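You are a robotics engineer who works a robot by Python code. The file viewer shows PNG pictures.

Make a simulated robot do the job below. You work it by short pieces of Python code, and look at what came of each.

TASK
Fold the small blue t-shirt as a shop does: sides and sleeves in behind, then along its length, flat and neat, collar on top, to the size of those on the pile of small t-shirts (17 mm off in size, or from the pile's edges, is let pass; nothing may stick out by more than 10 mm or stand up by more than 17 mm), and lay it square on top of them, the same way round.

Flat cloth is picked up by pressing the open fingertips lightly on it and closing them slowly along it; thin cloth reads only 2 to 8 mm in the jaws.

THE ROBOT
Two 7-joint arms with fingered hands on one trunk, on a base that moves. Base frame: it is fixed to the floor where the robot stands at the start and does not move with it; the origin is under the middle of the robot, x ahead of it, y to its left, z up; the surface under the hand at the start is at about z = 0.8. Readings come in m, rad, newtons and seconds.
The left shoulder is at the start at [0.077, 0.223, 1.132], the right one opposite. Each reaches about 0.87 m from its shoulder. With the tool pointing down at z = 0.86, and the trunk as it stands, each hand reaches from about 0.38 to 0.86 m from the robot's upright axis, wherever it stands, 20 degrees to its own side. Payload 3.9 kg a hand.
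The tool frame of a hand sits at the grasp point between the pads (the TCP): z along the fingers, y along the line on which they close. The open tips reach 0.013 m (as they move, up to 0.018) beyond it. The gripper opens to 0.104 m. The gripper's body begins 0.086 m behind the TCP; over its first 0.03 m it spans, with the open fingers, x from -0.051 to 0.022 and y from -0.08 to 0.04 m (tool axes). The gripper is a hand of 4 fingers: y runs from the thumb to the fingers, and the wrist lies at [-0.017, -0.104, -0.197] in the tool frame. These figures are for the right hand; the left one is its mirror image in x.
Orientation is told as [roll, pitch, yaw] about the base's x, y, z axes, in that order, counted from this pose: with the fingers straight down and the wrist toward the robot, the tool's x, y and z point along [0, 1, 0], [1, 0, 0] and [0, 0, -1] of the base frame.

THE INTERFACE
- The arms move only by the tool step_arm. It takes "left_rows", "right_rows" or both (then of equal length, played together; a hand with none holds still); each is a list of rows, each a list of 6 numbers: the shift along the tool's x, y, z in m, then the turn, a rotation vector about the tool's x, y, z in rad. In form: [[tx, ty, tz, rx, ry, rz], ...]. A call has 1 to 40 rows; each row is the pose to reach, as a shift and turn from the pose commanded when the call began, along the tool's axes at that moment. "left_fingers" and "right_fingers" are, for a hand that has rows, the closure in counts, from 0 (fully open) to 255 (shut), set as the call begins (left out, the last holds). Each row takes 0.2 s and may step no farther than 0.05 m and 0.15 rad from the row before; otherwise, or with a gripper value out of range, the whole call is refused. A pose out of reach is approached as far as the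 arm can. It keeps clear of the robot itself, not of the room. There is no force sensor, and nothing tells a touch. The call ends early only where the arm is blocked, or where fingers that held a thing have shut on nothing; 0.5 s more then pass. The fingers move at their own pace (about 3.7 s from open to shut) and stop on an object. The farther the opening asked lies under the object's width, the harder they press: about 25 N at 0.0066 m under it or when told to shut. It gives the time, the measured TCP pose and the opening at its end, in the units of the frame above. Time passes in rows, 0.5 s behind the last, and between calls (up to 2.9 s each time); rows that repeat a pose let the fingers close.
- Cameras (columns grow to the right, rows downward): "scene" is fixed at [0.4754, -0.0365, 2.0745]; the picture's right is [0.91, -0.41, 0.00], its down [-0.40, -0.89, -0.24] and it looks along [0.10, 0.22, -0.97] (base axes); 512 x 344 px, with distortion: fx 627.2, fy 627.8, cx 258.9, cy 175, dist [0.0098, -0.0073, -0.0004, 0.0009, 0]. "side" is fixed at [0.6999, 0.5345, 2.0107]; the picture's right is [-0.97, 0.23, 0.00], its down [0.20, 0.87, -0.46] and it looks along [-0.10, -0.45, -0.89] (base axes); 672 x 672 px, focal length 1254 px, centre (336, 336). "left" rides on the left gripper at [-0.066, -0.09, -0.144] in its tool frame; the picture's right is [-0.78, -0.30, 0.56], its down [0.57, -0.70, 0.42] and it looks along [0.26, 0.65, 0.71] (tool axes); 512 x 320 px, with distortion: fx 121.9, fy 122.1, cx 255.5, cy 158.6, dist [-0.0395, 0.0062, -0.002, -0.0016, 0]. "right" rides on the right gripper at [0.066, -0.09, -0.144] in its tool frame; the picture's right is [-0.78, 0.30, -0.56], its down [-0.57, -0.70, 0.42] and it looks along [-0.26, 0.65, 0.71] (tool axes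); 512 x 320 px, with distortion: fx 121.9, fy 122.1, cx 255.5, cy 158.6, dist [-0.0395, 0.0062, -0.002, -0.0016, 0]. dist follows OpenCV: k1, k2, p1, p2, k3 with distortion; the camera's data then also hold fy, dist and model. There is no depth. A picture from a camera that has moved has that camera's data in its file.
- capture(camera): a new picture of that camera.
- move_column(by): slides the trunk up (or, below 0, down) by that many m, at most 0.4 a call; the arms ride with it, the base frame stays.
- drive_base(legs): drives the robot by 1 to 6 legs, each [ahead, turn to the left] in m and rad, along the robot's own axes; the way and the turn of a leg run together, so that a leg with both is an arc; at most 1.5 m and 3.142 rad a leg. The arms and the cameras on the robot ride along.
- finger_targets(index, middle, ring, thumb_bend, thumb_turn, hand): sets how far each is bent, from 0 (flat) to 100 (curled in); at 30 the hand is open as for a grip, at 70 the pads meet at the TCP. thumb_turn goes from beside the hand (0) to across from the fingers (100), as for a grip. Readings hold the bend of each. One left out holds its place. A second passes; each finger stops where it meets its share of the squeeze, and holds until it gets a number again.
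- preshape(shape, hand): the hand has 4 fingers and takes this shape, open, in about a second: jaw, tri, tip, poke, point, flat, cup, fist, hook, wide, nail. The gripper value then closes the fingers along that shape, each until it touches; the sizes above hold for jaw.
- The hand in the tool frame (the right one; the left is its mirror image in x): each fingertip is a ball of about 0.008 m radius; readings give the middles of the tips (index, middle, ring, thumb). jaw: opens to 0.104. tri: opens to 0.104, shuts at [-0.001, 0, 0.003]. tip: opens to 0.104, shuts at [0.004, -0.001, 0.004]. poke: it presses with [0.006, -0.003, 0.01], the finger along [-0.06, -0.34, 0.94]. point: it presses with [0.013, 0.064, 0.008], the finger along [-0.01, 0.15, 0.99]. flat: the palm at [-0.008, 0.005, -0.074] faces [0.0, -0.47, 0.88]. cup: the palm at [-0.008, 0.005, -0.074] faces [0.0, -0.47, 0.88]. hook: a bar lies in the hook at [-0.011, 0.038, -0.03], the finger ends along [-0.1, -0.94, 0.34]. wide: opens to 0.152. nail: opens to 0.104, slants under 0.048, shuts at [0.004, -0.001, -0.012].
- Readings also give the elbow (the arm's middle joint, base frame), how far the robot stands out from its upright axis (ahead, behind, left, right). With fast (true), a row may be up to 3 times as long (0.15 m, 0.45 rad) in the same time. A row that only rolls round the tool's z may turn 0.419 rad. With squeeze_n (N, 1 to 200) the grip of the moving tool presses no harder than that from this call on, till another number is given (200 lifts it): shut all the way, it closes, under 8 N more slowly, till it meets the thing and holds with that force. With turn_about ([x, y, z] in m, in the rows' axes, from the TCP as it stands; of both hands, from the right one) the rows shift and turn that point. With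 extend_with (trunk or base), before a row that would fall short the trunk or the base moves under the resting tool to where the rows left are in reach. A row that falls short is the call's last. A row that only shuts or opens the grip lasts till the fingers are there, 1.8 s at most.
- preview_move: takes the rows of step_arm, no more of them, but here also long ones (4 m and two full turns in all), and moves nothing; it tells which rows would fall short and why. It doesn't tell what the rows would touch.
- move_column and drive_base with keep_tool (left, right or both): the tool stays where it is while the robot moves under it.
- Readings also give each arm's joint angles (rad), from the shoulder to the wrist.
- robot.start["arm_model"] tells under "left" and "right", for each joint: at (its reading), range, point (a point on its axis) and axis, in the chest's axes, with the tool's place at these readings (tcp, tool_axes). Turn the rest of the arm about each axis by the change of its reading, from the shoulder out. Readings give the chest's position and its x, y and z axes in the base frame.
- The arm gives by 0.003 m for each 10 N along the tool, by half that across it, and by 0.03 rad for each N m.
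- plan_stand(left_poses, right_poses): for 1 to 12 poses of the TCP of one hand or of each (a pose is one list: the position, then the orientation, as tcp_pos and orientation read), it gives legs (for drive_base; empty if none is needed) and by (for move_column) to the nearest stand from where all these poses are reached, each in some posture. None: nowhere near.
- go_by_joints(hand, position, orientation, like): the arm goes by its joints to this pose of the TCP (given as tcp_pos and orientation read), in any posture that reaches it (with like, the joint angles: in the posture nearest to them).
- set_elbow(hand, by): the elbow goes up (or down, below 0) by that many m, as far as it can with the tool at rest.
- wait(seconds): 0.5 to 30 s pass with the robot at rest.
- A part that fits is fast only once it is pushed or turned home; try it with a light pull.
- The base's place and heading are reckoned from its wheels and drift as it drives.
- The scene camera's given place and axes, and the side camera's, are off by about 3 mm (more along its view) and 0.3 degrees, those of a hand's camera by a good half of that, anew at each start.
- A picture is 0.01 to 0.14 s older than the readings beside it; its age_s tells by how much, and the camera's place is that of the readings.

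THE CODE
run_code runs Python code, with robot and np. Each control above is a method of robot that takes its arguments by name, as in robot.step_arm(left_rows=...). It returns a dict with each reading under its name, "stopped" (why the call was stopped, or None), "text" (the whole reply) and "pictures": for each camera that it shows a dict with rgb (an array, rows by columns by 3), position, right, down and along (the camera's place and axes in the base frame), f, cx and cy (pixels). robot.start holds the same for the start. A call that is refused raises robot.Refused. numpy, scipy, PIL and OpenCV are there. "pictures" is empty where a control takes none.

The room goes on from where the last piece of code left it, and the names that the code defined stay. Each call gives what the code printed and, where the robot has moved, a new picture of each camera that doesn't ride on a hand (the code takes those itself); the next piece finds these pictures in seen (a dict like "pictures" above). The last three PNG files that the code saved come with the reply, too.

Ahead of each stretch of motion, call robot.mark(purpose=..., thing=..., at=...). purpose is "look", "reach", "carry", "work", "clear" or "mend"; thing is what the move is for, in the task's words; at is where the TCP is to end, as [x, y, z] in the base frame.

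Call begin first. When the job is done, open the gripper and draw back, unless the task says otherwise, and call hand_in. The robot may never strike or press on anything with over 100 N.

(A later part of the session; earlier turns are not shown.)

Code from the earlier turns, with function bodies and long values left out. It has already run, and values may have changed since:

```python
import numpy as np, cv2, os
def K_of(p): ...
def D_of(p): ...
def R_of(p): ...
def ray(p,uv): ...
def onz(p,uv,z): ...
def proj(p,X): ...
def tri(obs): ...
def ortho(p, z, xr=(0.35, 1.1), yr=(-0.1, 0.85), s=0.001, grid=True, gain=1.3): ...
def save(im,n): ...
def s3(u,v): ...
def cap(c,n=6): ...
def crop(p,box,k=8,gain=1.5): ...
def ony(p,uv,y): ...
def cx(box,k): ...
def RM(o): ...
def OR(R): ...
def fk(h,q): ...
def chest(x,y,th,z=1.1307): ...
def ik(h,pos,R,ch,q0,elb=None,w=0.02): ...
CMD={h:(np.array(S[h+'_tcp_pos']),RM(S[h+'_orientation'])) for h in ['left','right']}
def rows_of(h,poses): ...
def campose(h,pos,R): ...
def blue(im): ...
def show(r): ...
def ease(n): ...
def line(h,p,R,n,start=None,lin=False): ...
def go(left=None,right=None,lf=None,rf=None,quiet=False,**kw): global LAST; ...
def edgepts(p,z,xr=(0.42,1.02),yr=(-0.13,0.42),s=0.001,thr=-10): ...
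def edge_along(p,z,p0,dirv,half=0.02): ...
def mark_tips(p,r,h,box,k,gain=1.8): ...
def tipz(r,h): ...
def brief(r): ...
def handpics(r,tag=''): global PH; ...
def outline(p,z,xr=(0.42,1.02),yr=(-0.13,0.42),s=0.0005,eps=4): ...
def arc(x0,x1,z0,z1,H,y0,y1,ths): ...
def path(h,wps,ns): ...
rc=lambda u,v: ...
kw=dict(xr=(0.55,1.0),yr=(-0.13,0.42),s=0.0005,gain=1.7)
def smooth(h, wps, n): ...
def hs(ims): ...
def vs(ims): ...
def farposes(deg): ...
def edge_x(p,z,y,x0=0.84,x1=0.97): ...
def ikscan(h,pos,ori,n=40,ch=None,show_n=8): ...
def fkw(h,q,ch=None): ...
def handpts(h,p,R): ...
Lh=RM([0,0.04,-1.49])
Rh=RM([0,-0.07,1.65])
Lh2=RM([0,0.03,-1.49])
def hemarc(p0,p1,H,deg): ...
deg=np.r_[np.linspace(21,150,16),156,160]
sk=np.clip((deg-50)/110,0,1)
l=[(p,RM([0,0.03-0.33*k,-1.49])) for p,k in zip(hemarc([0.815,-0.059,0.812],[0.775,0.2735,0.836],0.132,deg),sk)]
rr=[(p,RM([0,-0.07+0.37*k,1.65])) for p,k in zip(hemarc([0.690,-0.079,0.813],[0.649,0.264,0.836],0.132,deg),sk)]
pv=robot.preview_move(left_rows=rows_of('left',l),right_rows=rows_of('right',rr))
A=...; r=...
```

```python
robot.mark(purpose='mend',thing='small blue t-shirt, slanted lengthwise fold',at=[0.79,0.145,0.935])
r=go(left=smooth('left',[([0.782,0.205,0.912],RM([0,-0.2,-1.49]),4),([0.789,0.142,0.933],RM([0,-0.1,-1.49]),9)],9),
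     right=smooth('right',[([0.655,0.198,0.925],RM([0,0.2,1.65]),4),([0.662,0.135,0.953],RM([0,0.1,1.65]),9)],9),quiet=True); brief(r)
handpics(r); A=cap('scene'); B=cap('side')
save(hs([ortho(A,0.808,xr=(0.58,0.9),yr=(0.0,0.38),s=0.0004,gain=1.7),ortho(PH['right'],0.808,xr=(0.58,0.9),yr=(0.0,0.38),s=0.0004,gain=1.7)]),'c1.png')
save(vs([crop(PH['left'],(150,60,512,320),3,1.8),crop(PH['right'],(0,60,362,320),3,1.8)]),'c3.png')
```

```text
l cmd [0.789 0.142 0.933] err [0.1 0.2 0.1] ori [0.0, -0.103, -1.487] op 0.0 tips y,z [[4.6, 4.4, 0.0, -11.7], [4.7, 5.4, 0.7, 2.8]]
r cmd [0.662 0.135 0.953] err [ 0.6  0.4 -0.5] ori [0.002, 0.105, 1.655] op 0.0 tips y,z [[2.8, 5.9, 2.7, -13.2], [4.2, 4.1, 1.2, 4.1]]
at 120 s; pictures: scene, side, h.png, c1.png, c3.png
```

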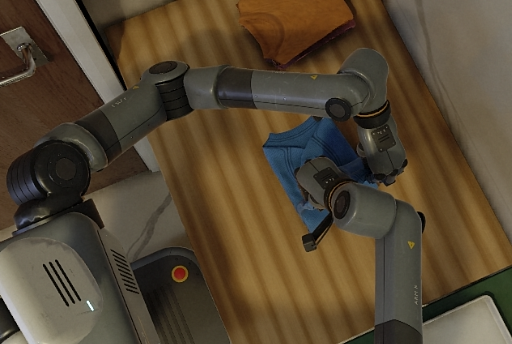

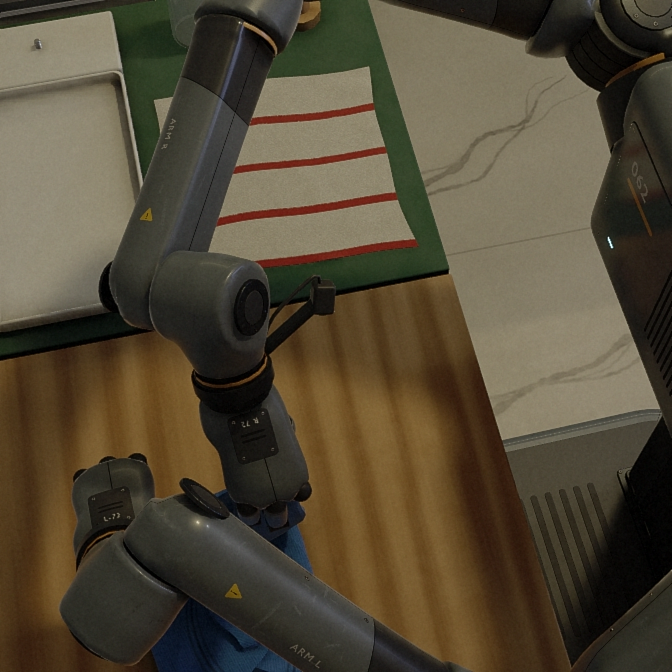

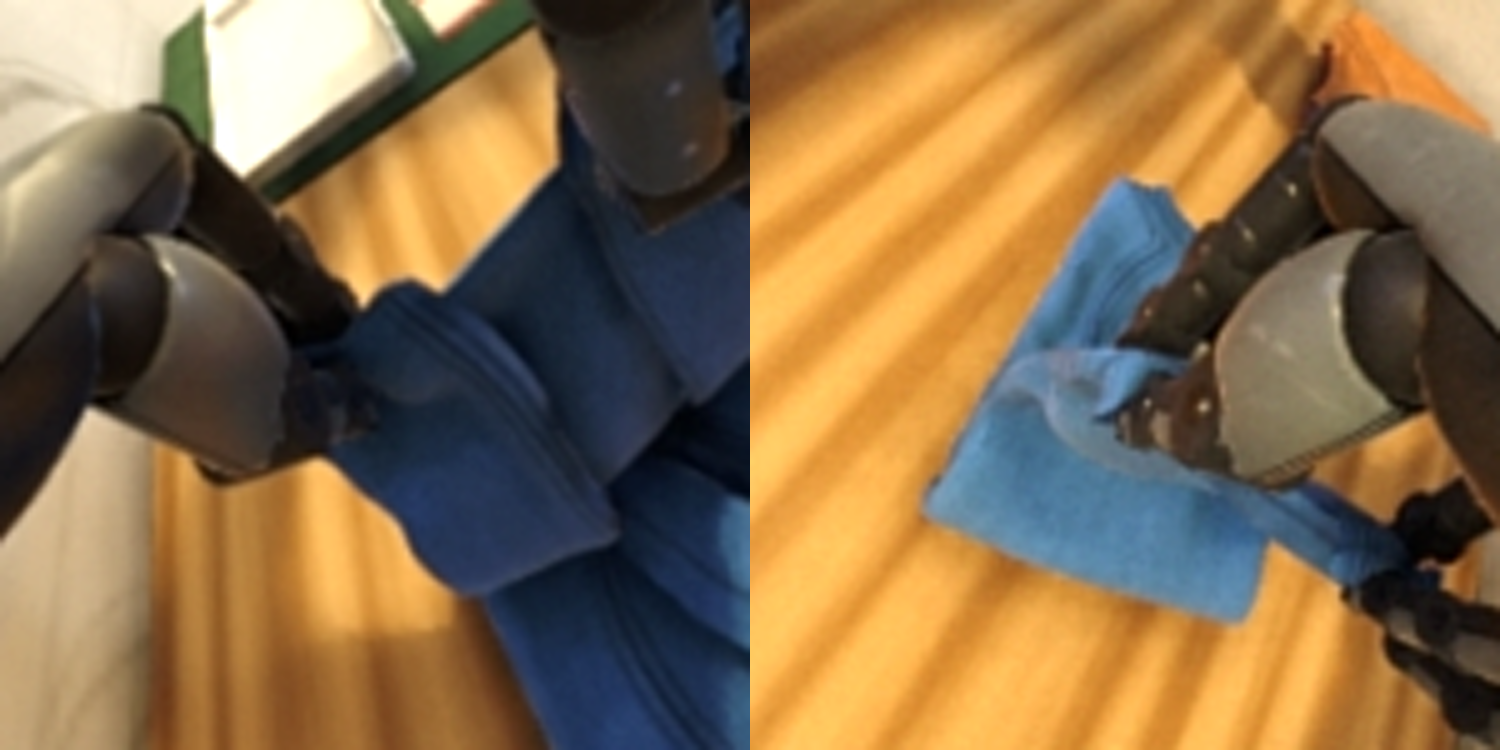

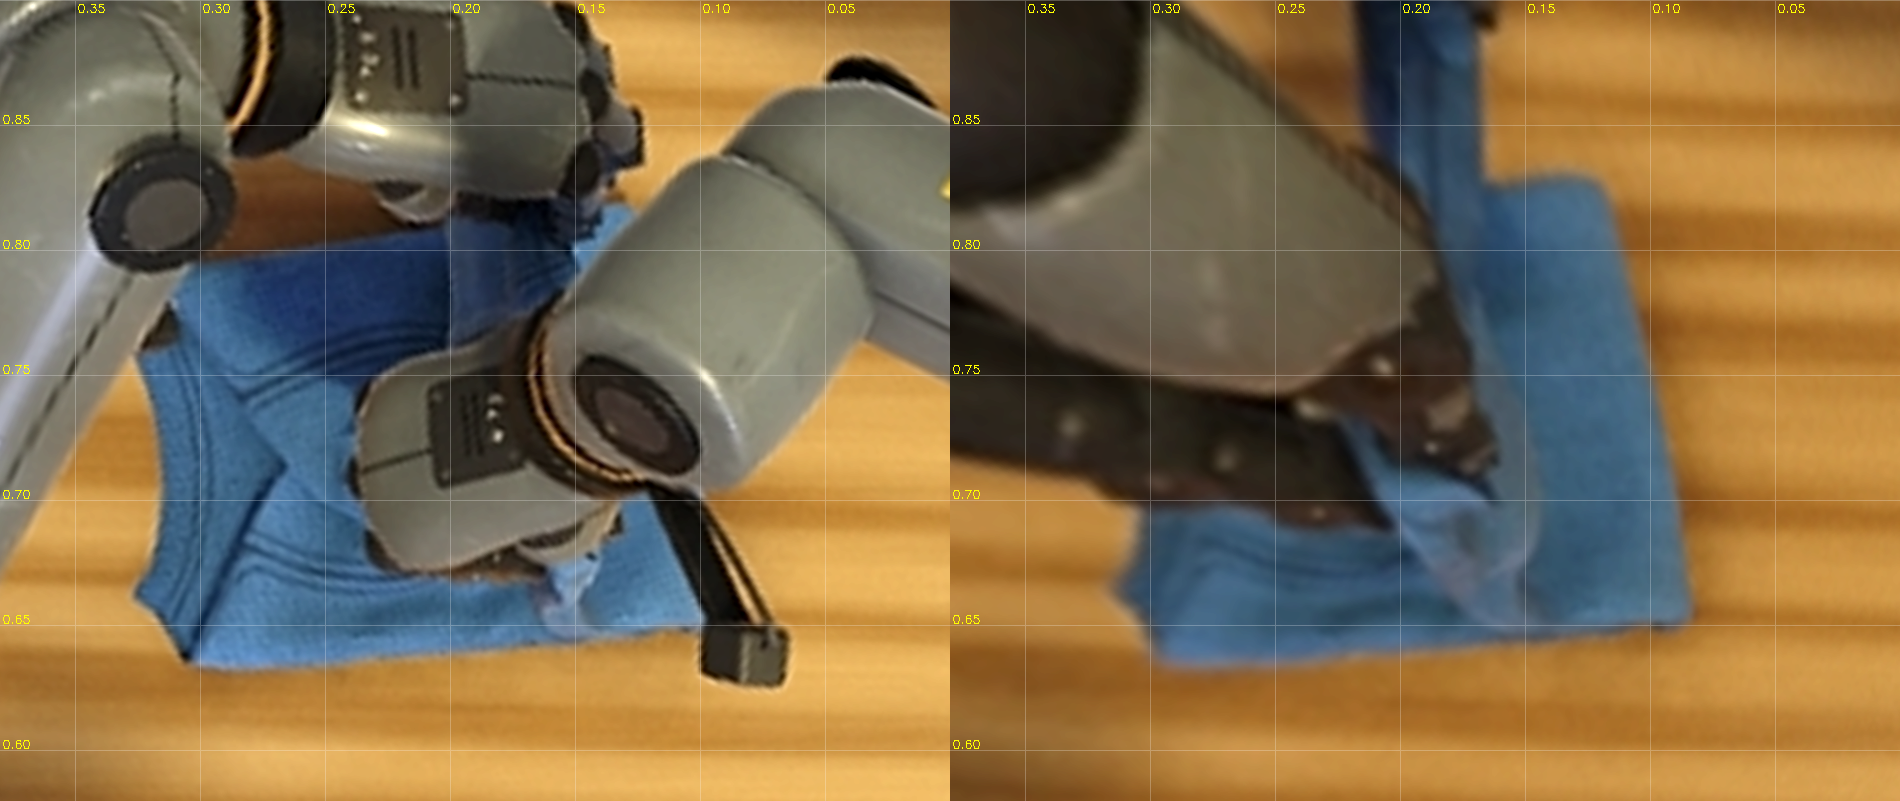

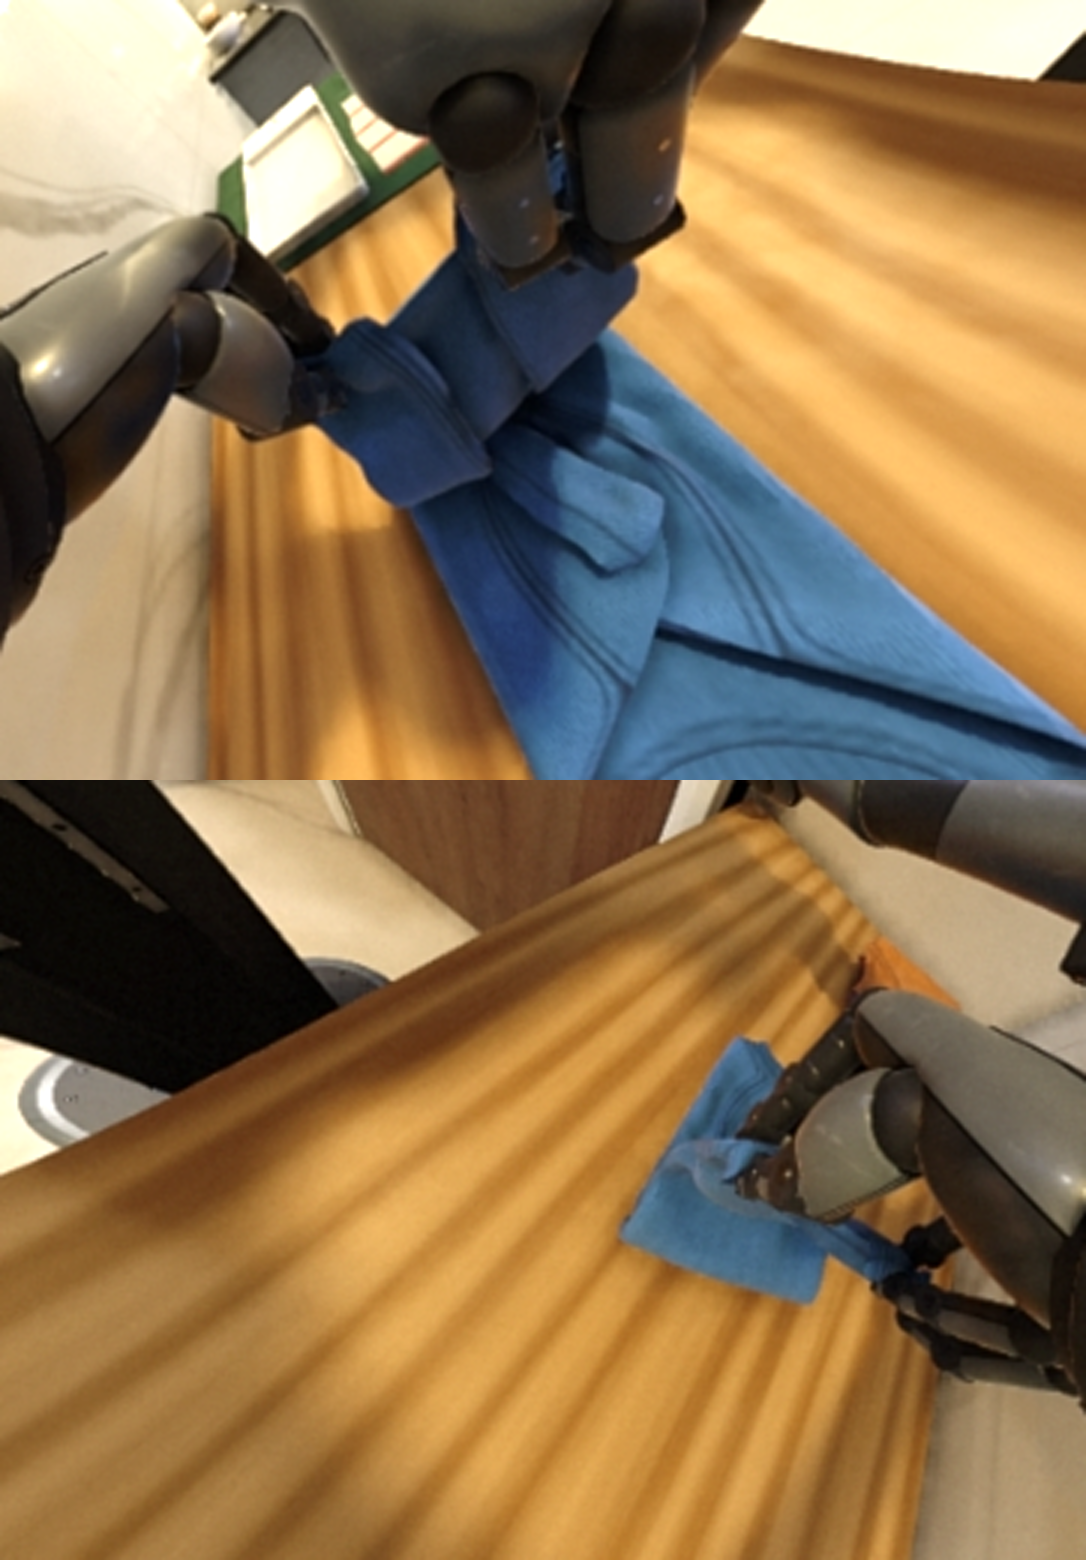

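```python
robot.mark(purpose='work',thing='small blue t-shirt, hem over to the shoulders',at=[0.775,0.27,0.836])
r=go(left=smooth('left',[([0.781,0.215,0.905],RM([0,-0.2,-1.49]),4),([0.777,0.255,0.866],RM([0,-0.3,-1.49]),8),([0.776,0.270,0.837],RM([0,-0.3,-1.49]),11)],11),
     right=smooth('right',[([0.654,0.208,0.918],RM([0,0.2,1.65]),4),([0.650,0.249,0.872],RM([0,0.3,1.65]),8),([0.648,0.264,0.837],RM([0,0.3,1.65]),11)],11),quiet=True); brief(r)
handpics(r); A=cap('scene'); B=cap('side')
k3=dict(xr=(0.58,0.9),yr=(0.05,0.38),s=0.0004,gain=1.7)
save(hs([ortho(A,0.808,**k3),ortho(PH['right'],0.81,**k3)]),'c1.png')
save(vs([crop(PH['left'],(150,60,512,320),3,2.2),crop(PH['right'],(0,60,362,320),3,1.8)]),'c3.png')
```

```text
l cmd [0.776 0.27  0.837] err [ 0.2 -0.3 -0.5] ori [-0.002, -0.3, -1.489] op 0.0 tips y,z [[4.6, 4.4, 0.0, -11.7], [4.7, 5.4, 0.7, 2.8]]
r cmd [0.648 0.264 0.837] err [ 0.1 -0.1 -0.2] ori [0.002, 0.297, 1.651] op 0.0 tips y,z [[2.8, 5.9, 1.4, -13.2], [4.2, 4.1, 0.3, 4.1]]
at 124 s; pictures: scene, side, h.png, c1.png, c3.png
```

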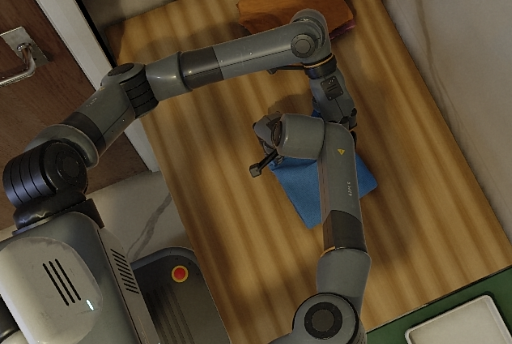

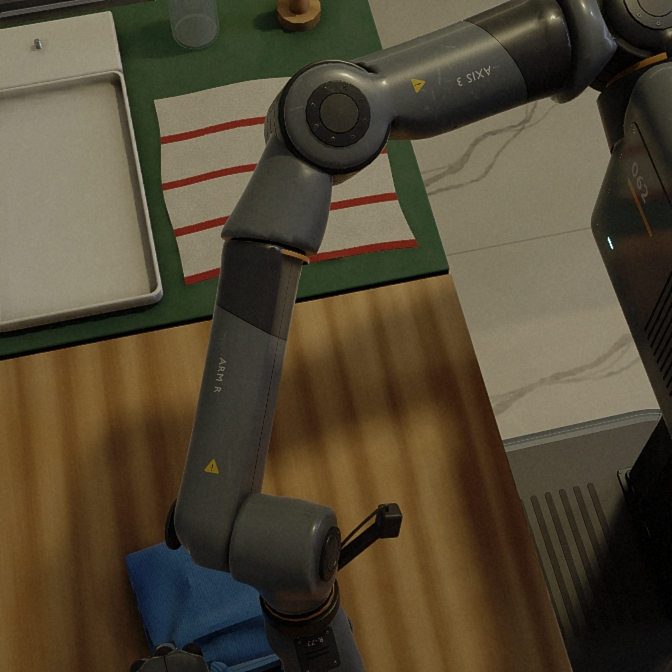

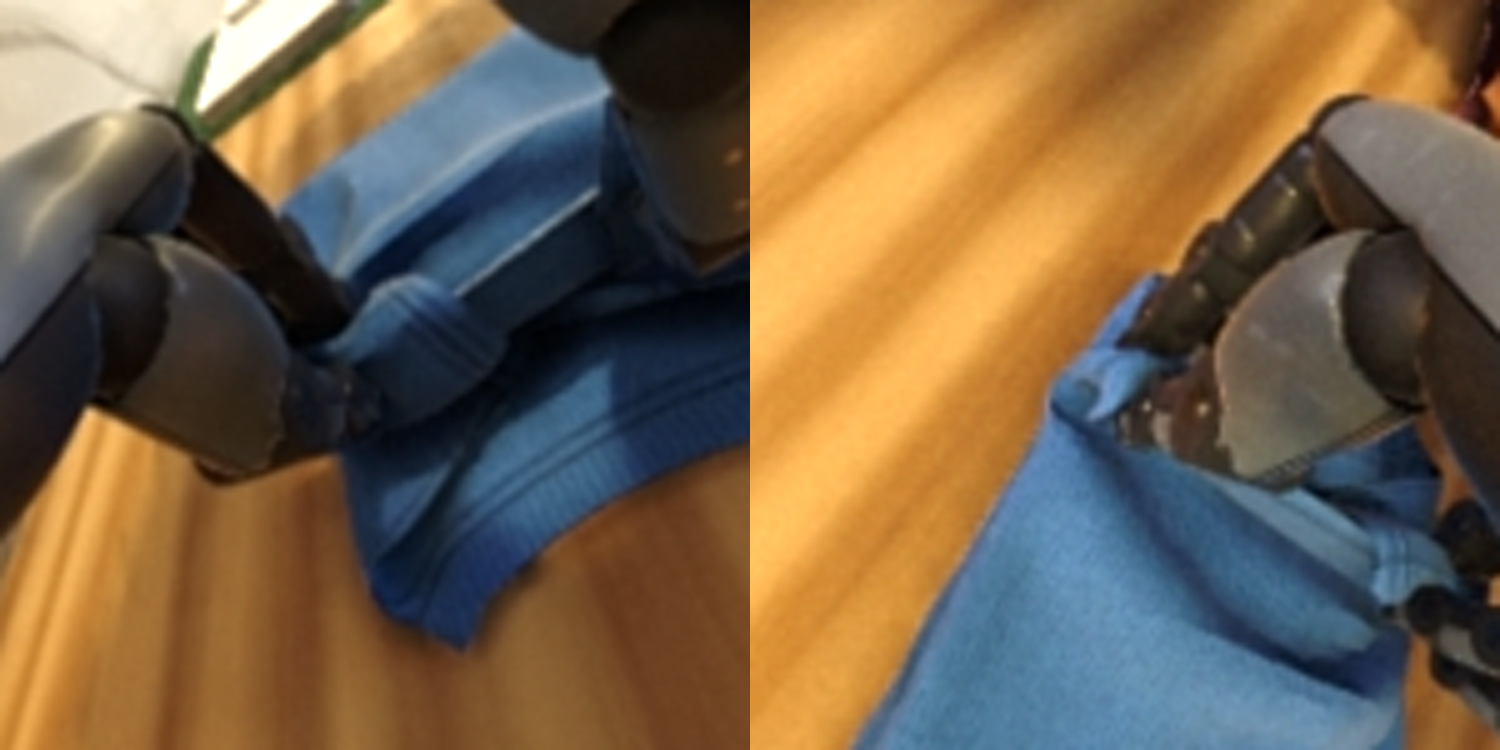

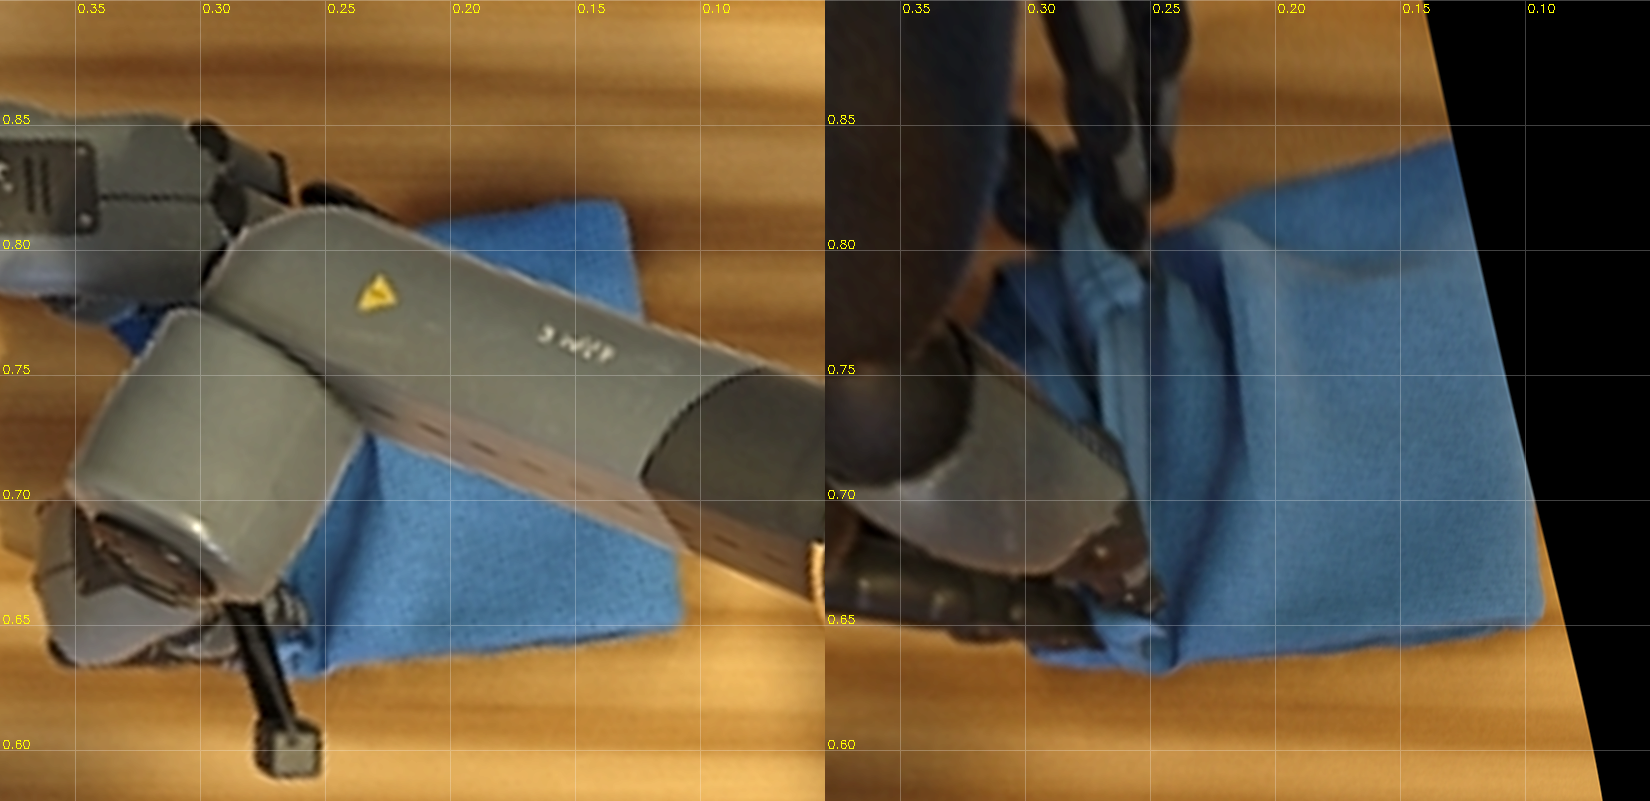

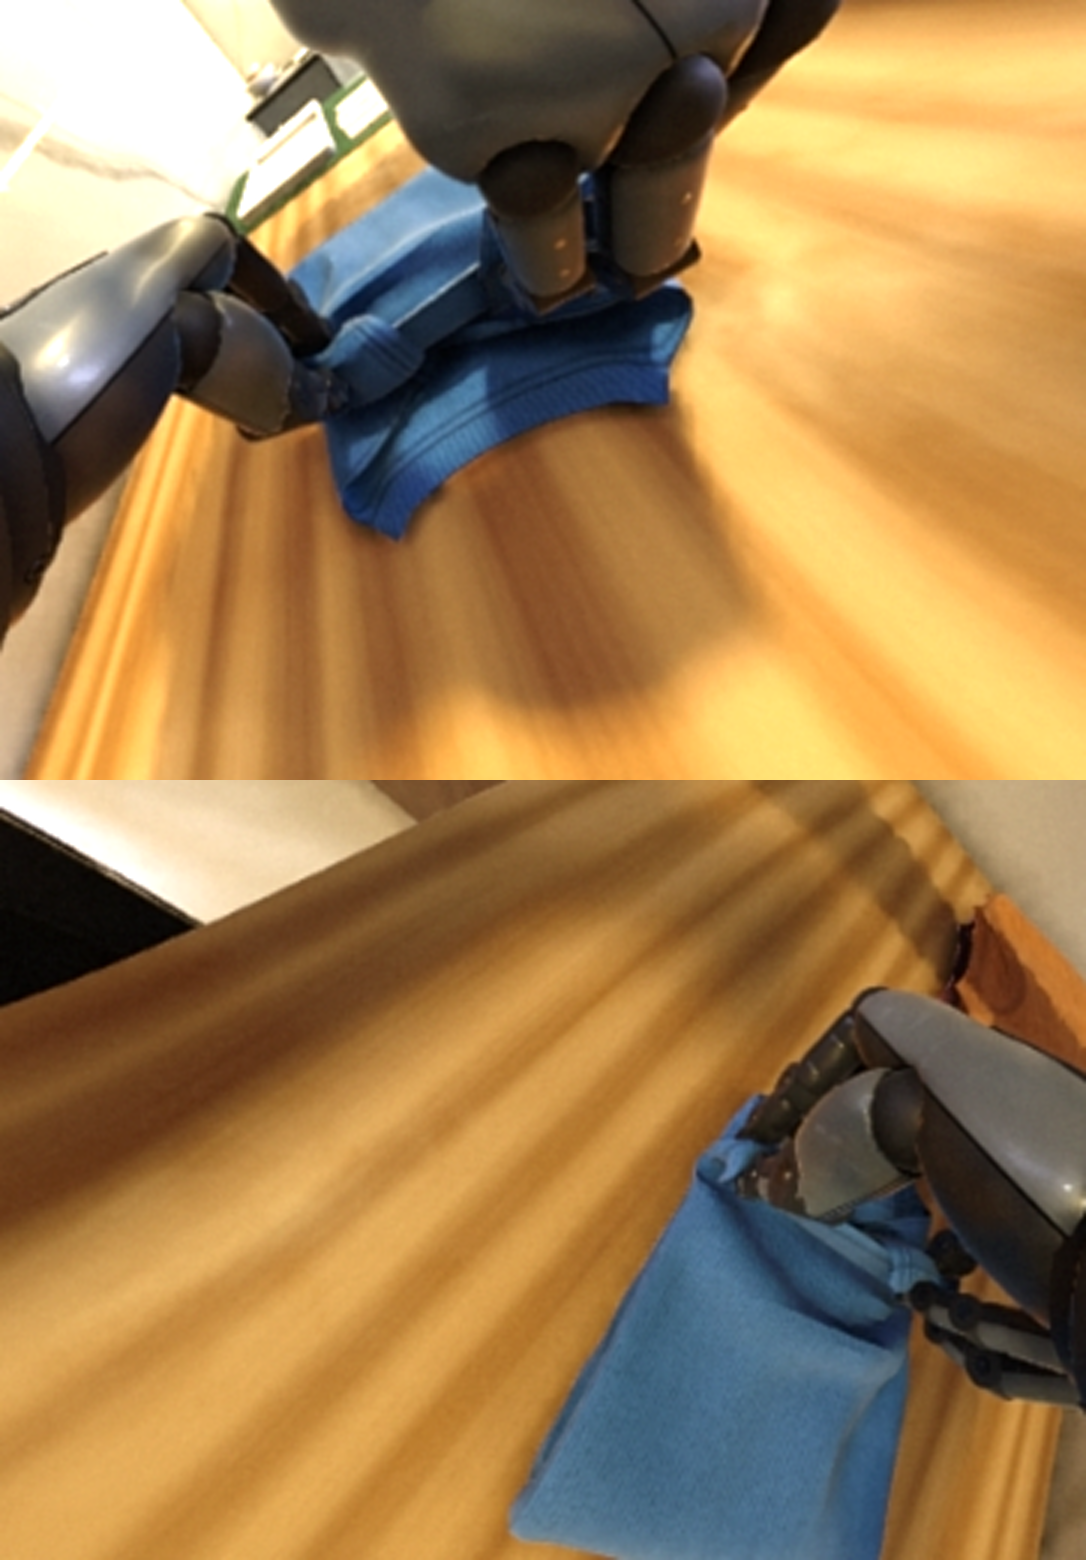

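```python
lw=[([0.7755,0.275,0.832],RM([0,0.0,-1.49]),3),([0.774,0.29,0.829],RM([0,0.12,-1.49]),6),([0.771,0.325,0.829],RM([0,0.15,-1.49]),11)]
rw=[([0.6475,0.270,0.832],RM([0,0.0,1.65]),3),([0.646,0.285,0.829],RM([0,-0.15,1.65]),6),([0.644,0.318,0.829],RM([0,-0.18,1.65]),11)]
r=go(left=smooth('left',lw,11),right=smooth('right',rw,11),lf=200,rf=200,quiet=True); brief(r)
handpics(r); A=cap('scene'); B=cap('side')
save(hs([ortho(A,0.808,**k3),ortho(PH['right'],0.81,**k3)]),'c1.png')
save(vs([crop(PH['left'],(150,60,512,320),3,2.2),crop(PH['right'],(0,60,362,320),3,1.8)]),'c3.png')
```

```text
l cmd [0.771 0.325 0.829] err [ 0.3 -0.2  0.1] ori [-0.002, 0.149, -1.489] op 0.0223 tips y,z [[19.0, 18.8, 19.7, -19.6], [3.6, 3.8, 0.2, 3.0]]
r cmd [0.644 0.318 0.829] err [ 0.1 -0.2 -0.1] ori [-0.004, -0.178, 1.651] op 0.0227 tips y,z [[18.7, 19.1, 19.6, -20.5], [4.4, 3.9, -0.4, 2.8]]
at 126 s; pictures: scene, side, h.png, c1.png, c3.png
```

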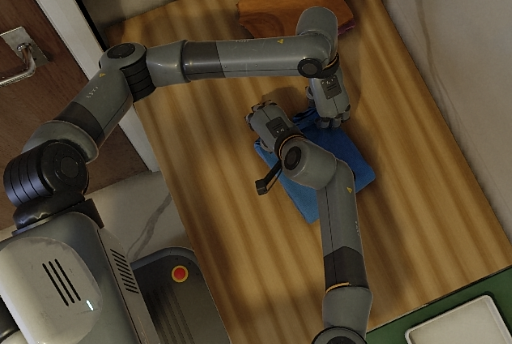

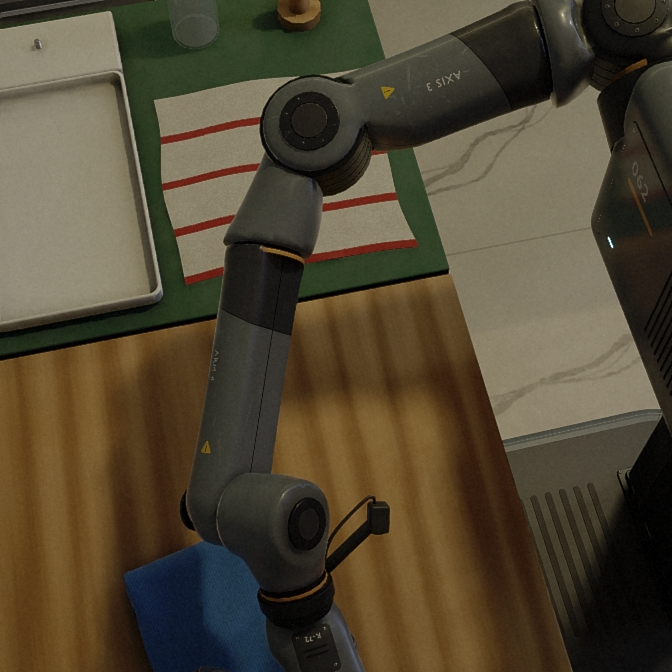

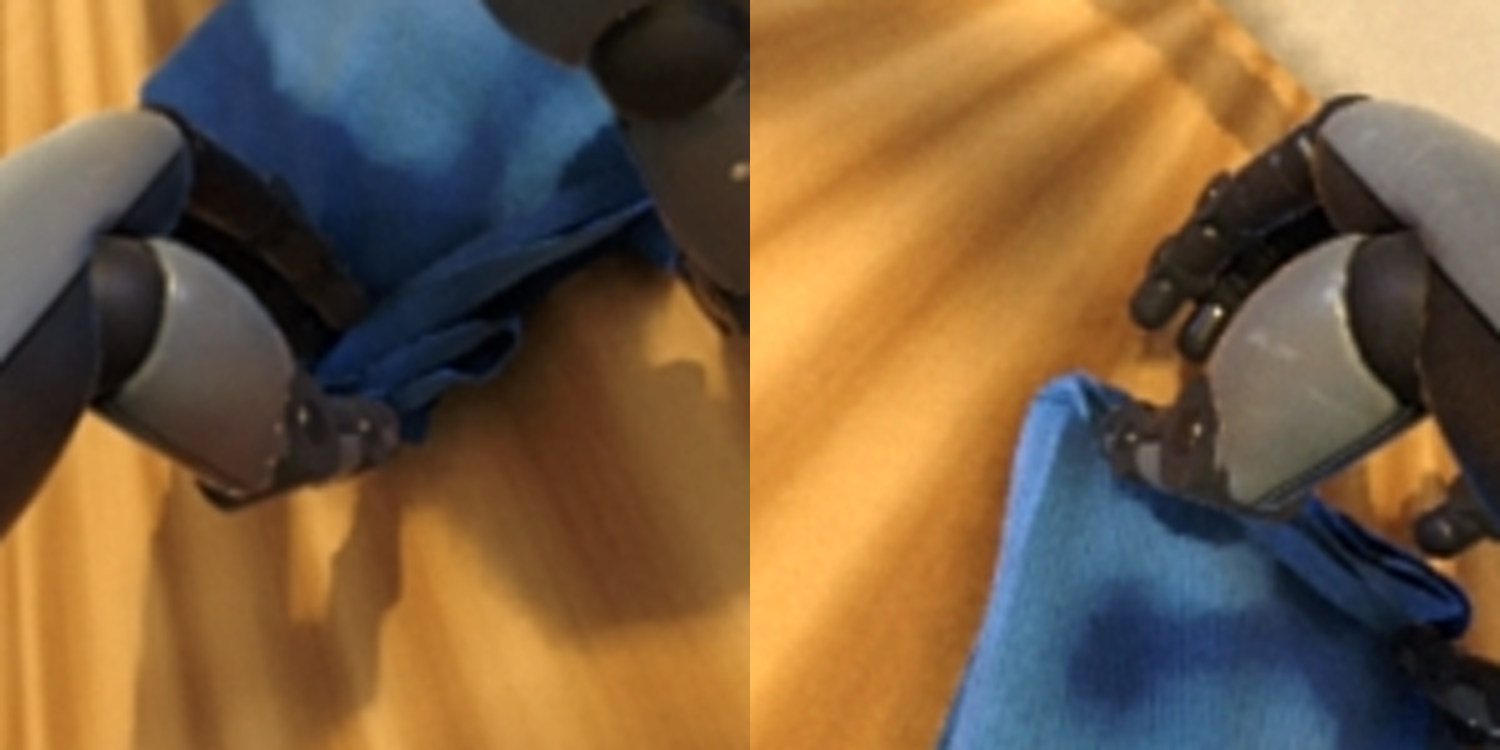

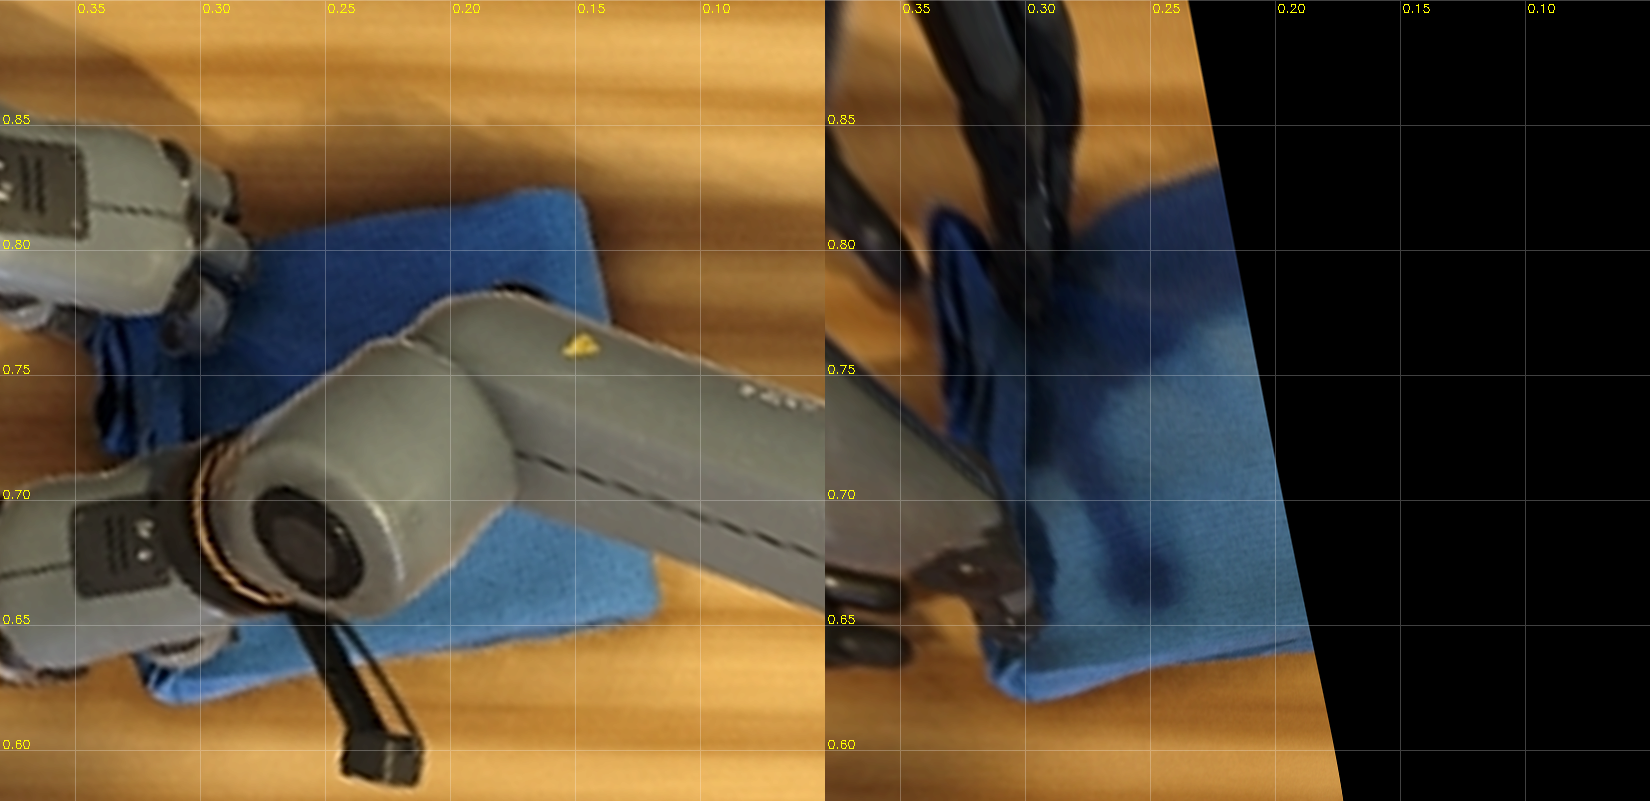

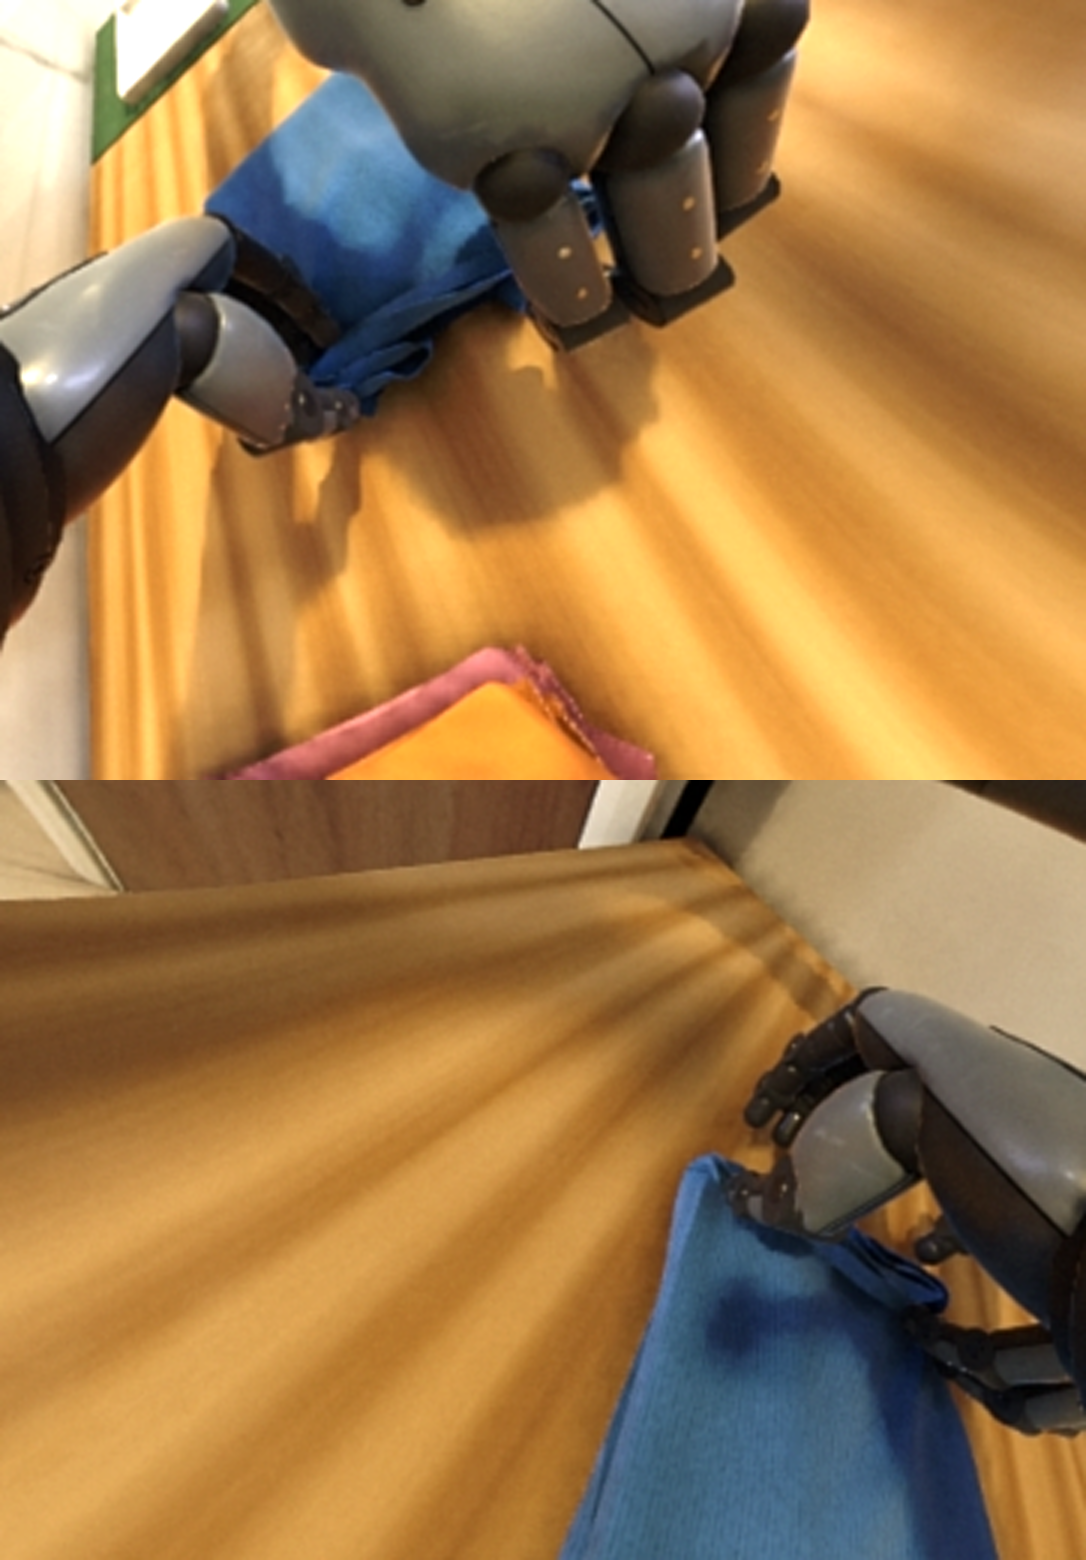

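```python
S={c:cap(c,6) for c in ['scene','side','left','right']}
save(hs([ortho(S['scene'],0.81,xr=(0.55,1.02),yr=(0.0,0.72),s=0.0008,gain=1.6)]),'a.png')
save(S['side']['rgb'],'b.png')
save(vs([crop(S['left'],(0,0,512,320),2,1.3),crop(S['right'],(0,0,512,320),2,1.3)]),'c.png')
```

```text
at 126 s; pictures: a.png, b.png, c.png
```

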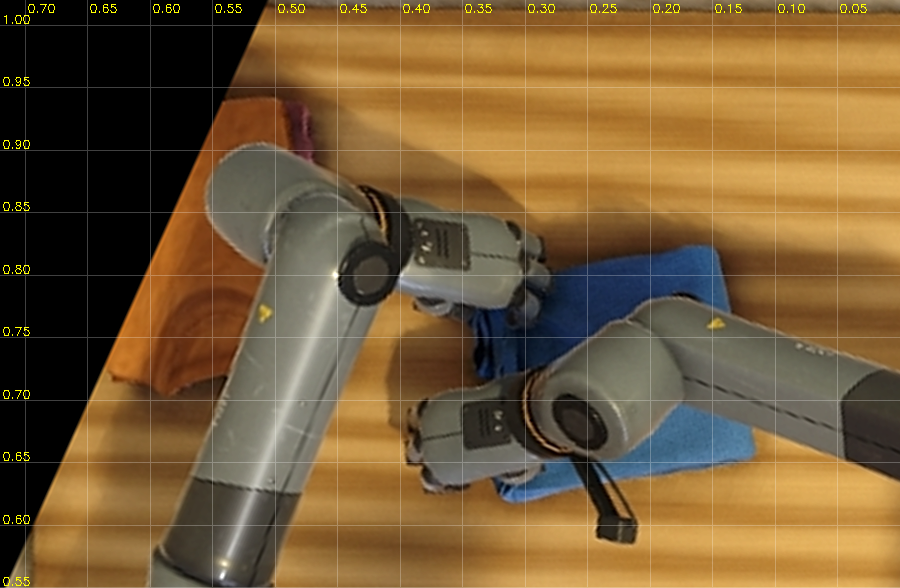

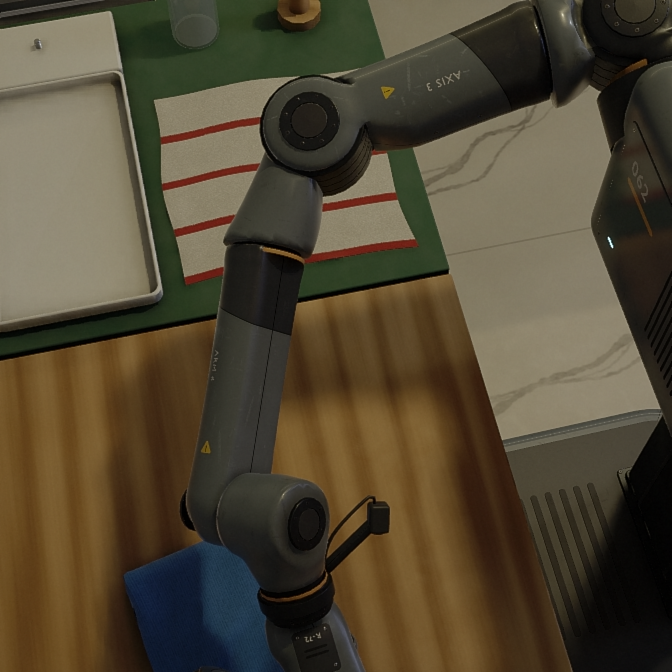

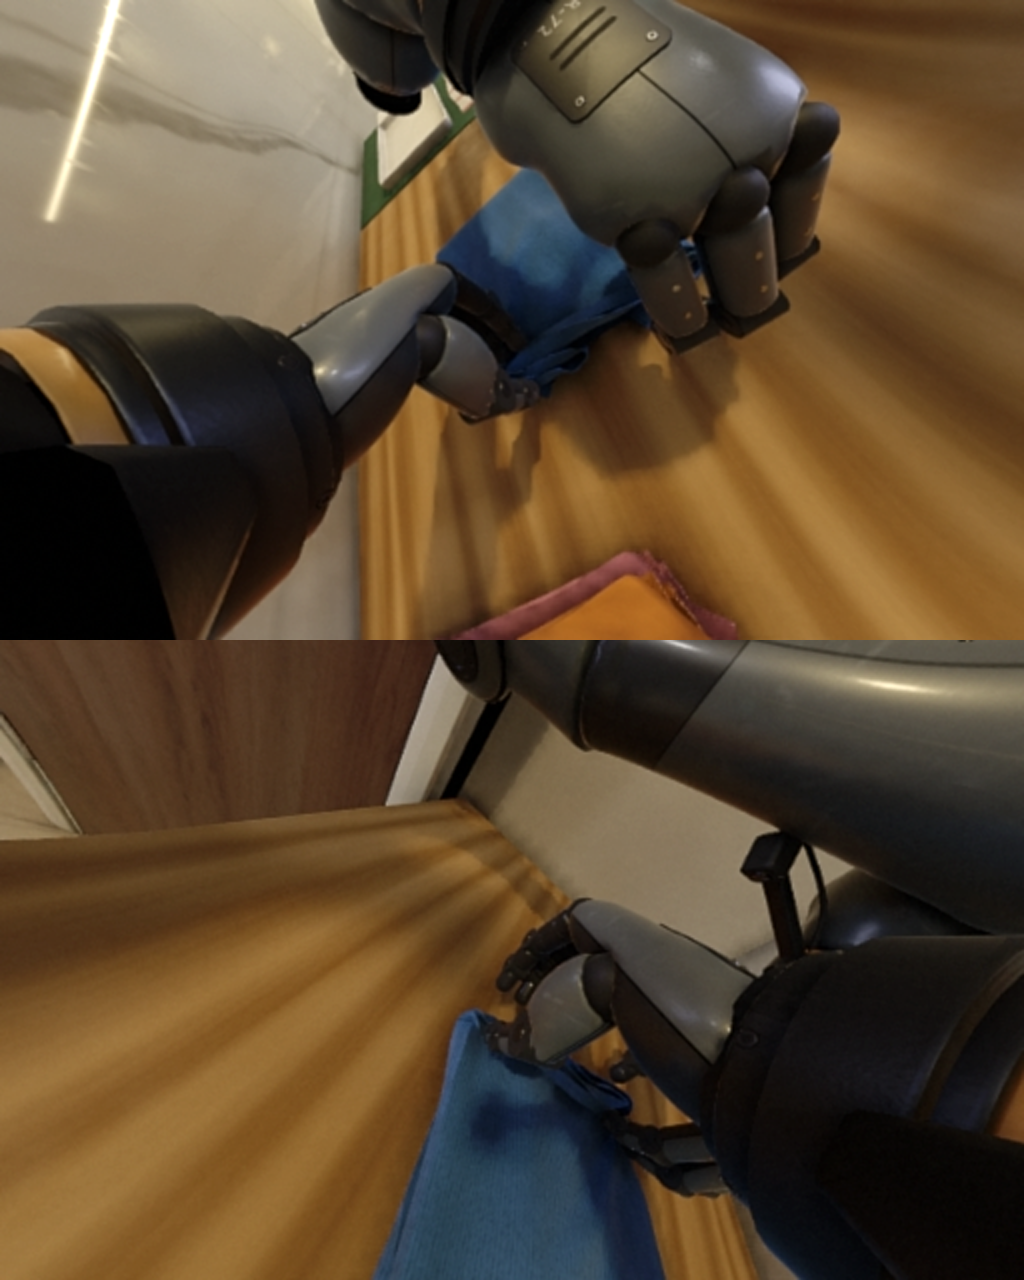

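```python
robot.mark(purpose='clear',thing='small blue t-shirt',at=[0.785,0.375,0.92])
RL=CMD['left'][1]; RR=CMD['right'][1]
L=smooth('left',[((0.771,0.325,0.86),RL,1),((0.785,0.375,0.92),RL,2.2)],8)
R_=smooth('right',[((0.644,0.318,0.86),RR,1),((0.565,0.31,0.92),RR,2.2)],8)
r=go(L,R_)
S={c:cap(c,8) for c in ['scene','side','left','right']}
save(hs([ortho(S['scene'],0.812,**k3),ortho(S['side'],0.812,**k3)]),'a.png')
save(hs([crop(S['left'],(170,60,370,260),4,1.8),crop(S['right'],(170,110,370,310),4,2.0)]),'c.png')
```

```text
left tcp [0.7843 0.3746 0.9209] err mm [-0.7 -0.4  0.9] ori [0.0, 0.143, -1.489] open 0.0223 bend [61.0, 61.0, 61.0, 62.0, 100.0] elbow [0.459, 0.4959, 1.0339]
right tcp [0.5648 0.3098 0.9199] err mm [-0.2 -0.2 -0.1] ori [-0.005, -0.18, 1.651] open 0.0227 bend [61.0, 61.0, 61.0, 61.0, 100.0] elbow [0.5691, -0.158, 1.1789]
stopped None t 128.3 chest [0.1887, 0.0782, 1.1327] out [0.66, 0.24, 0.49, 0.3]
at 128 s; pictures: scene, side, a.png, c.png
```

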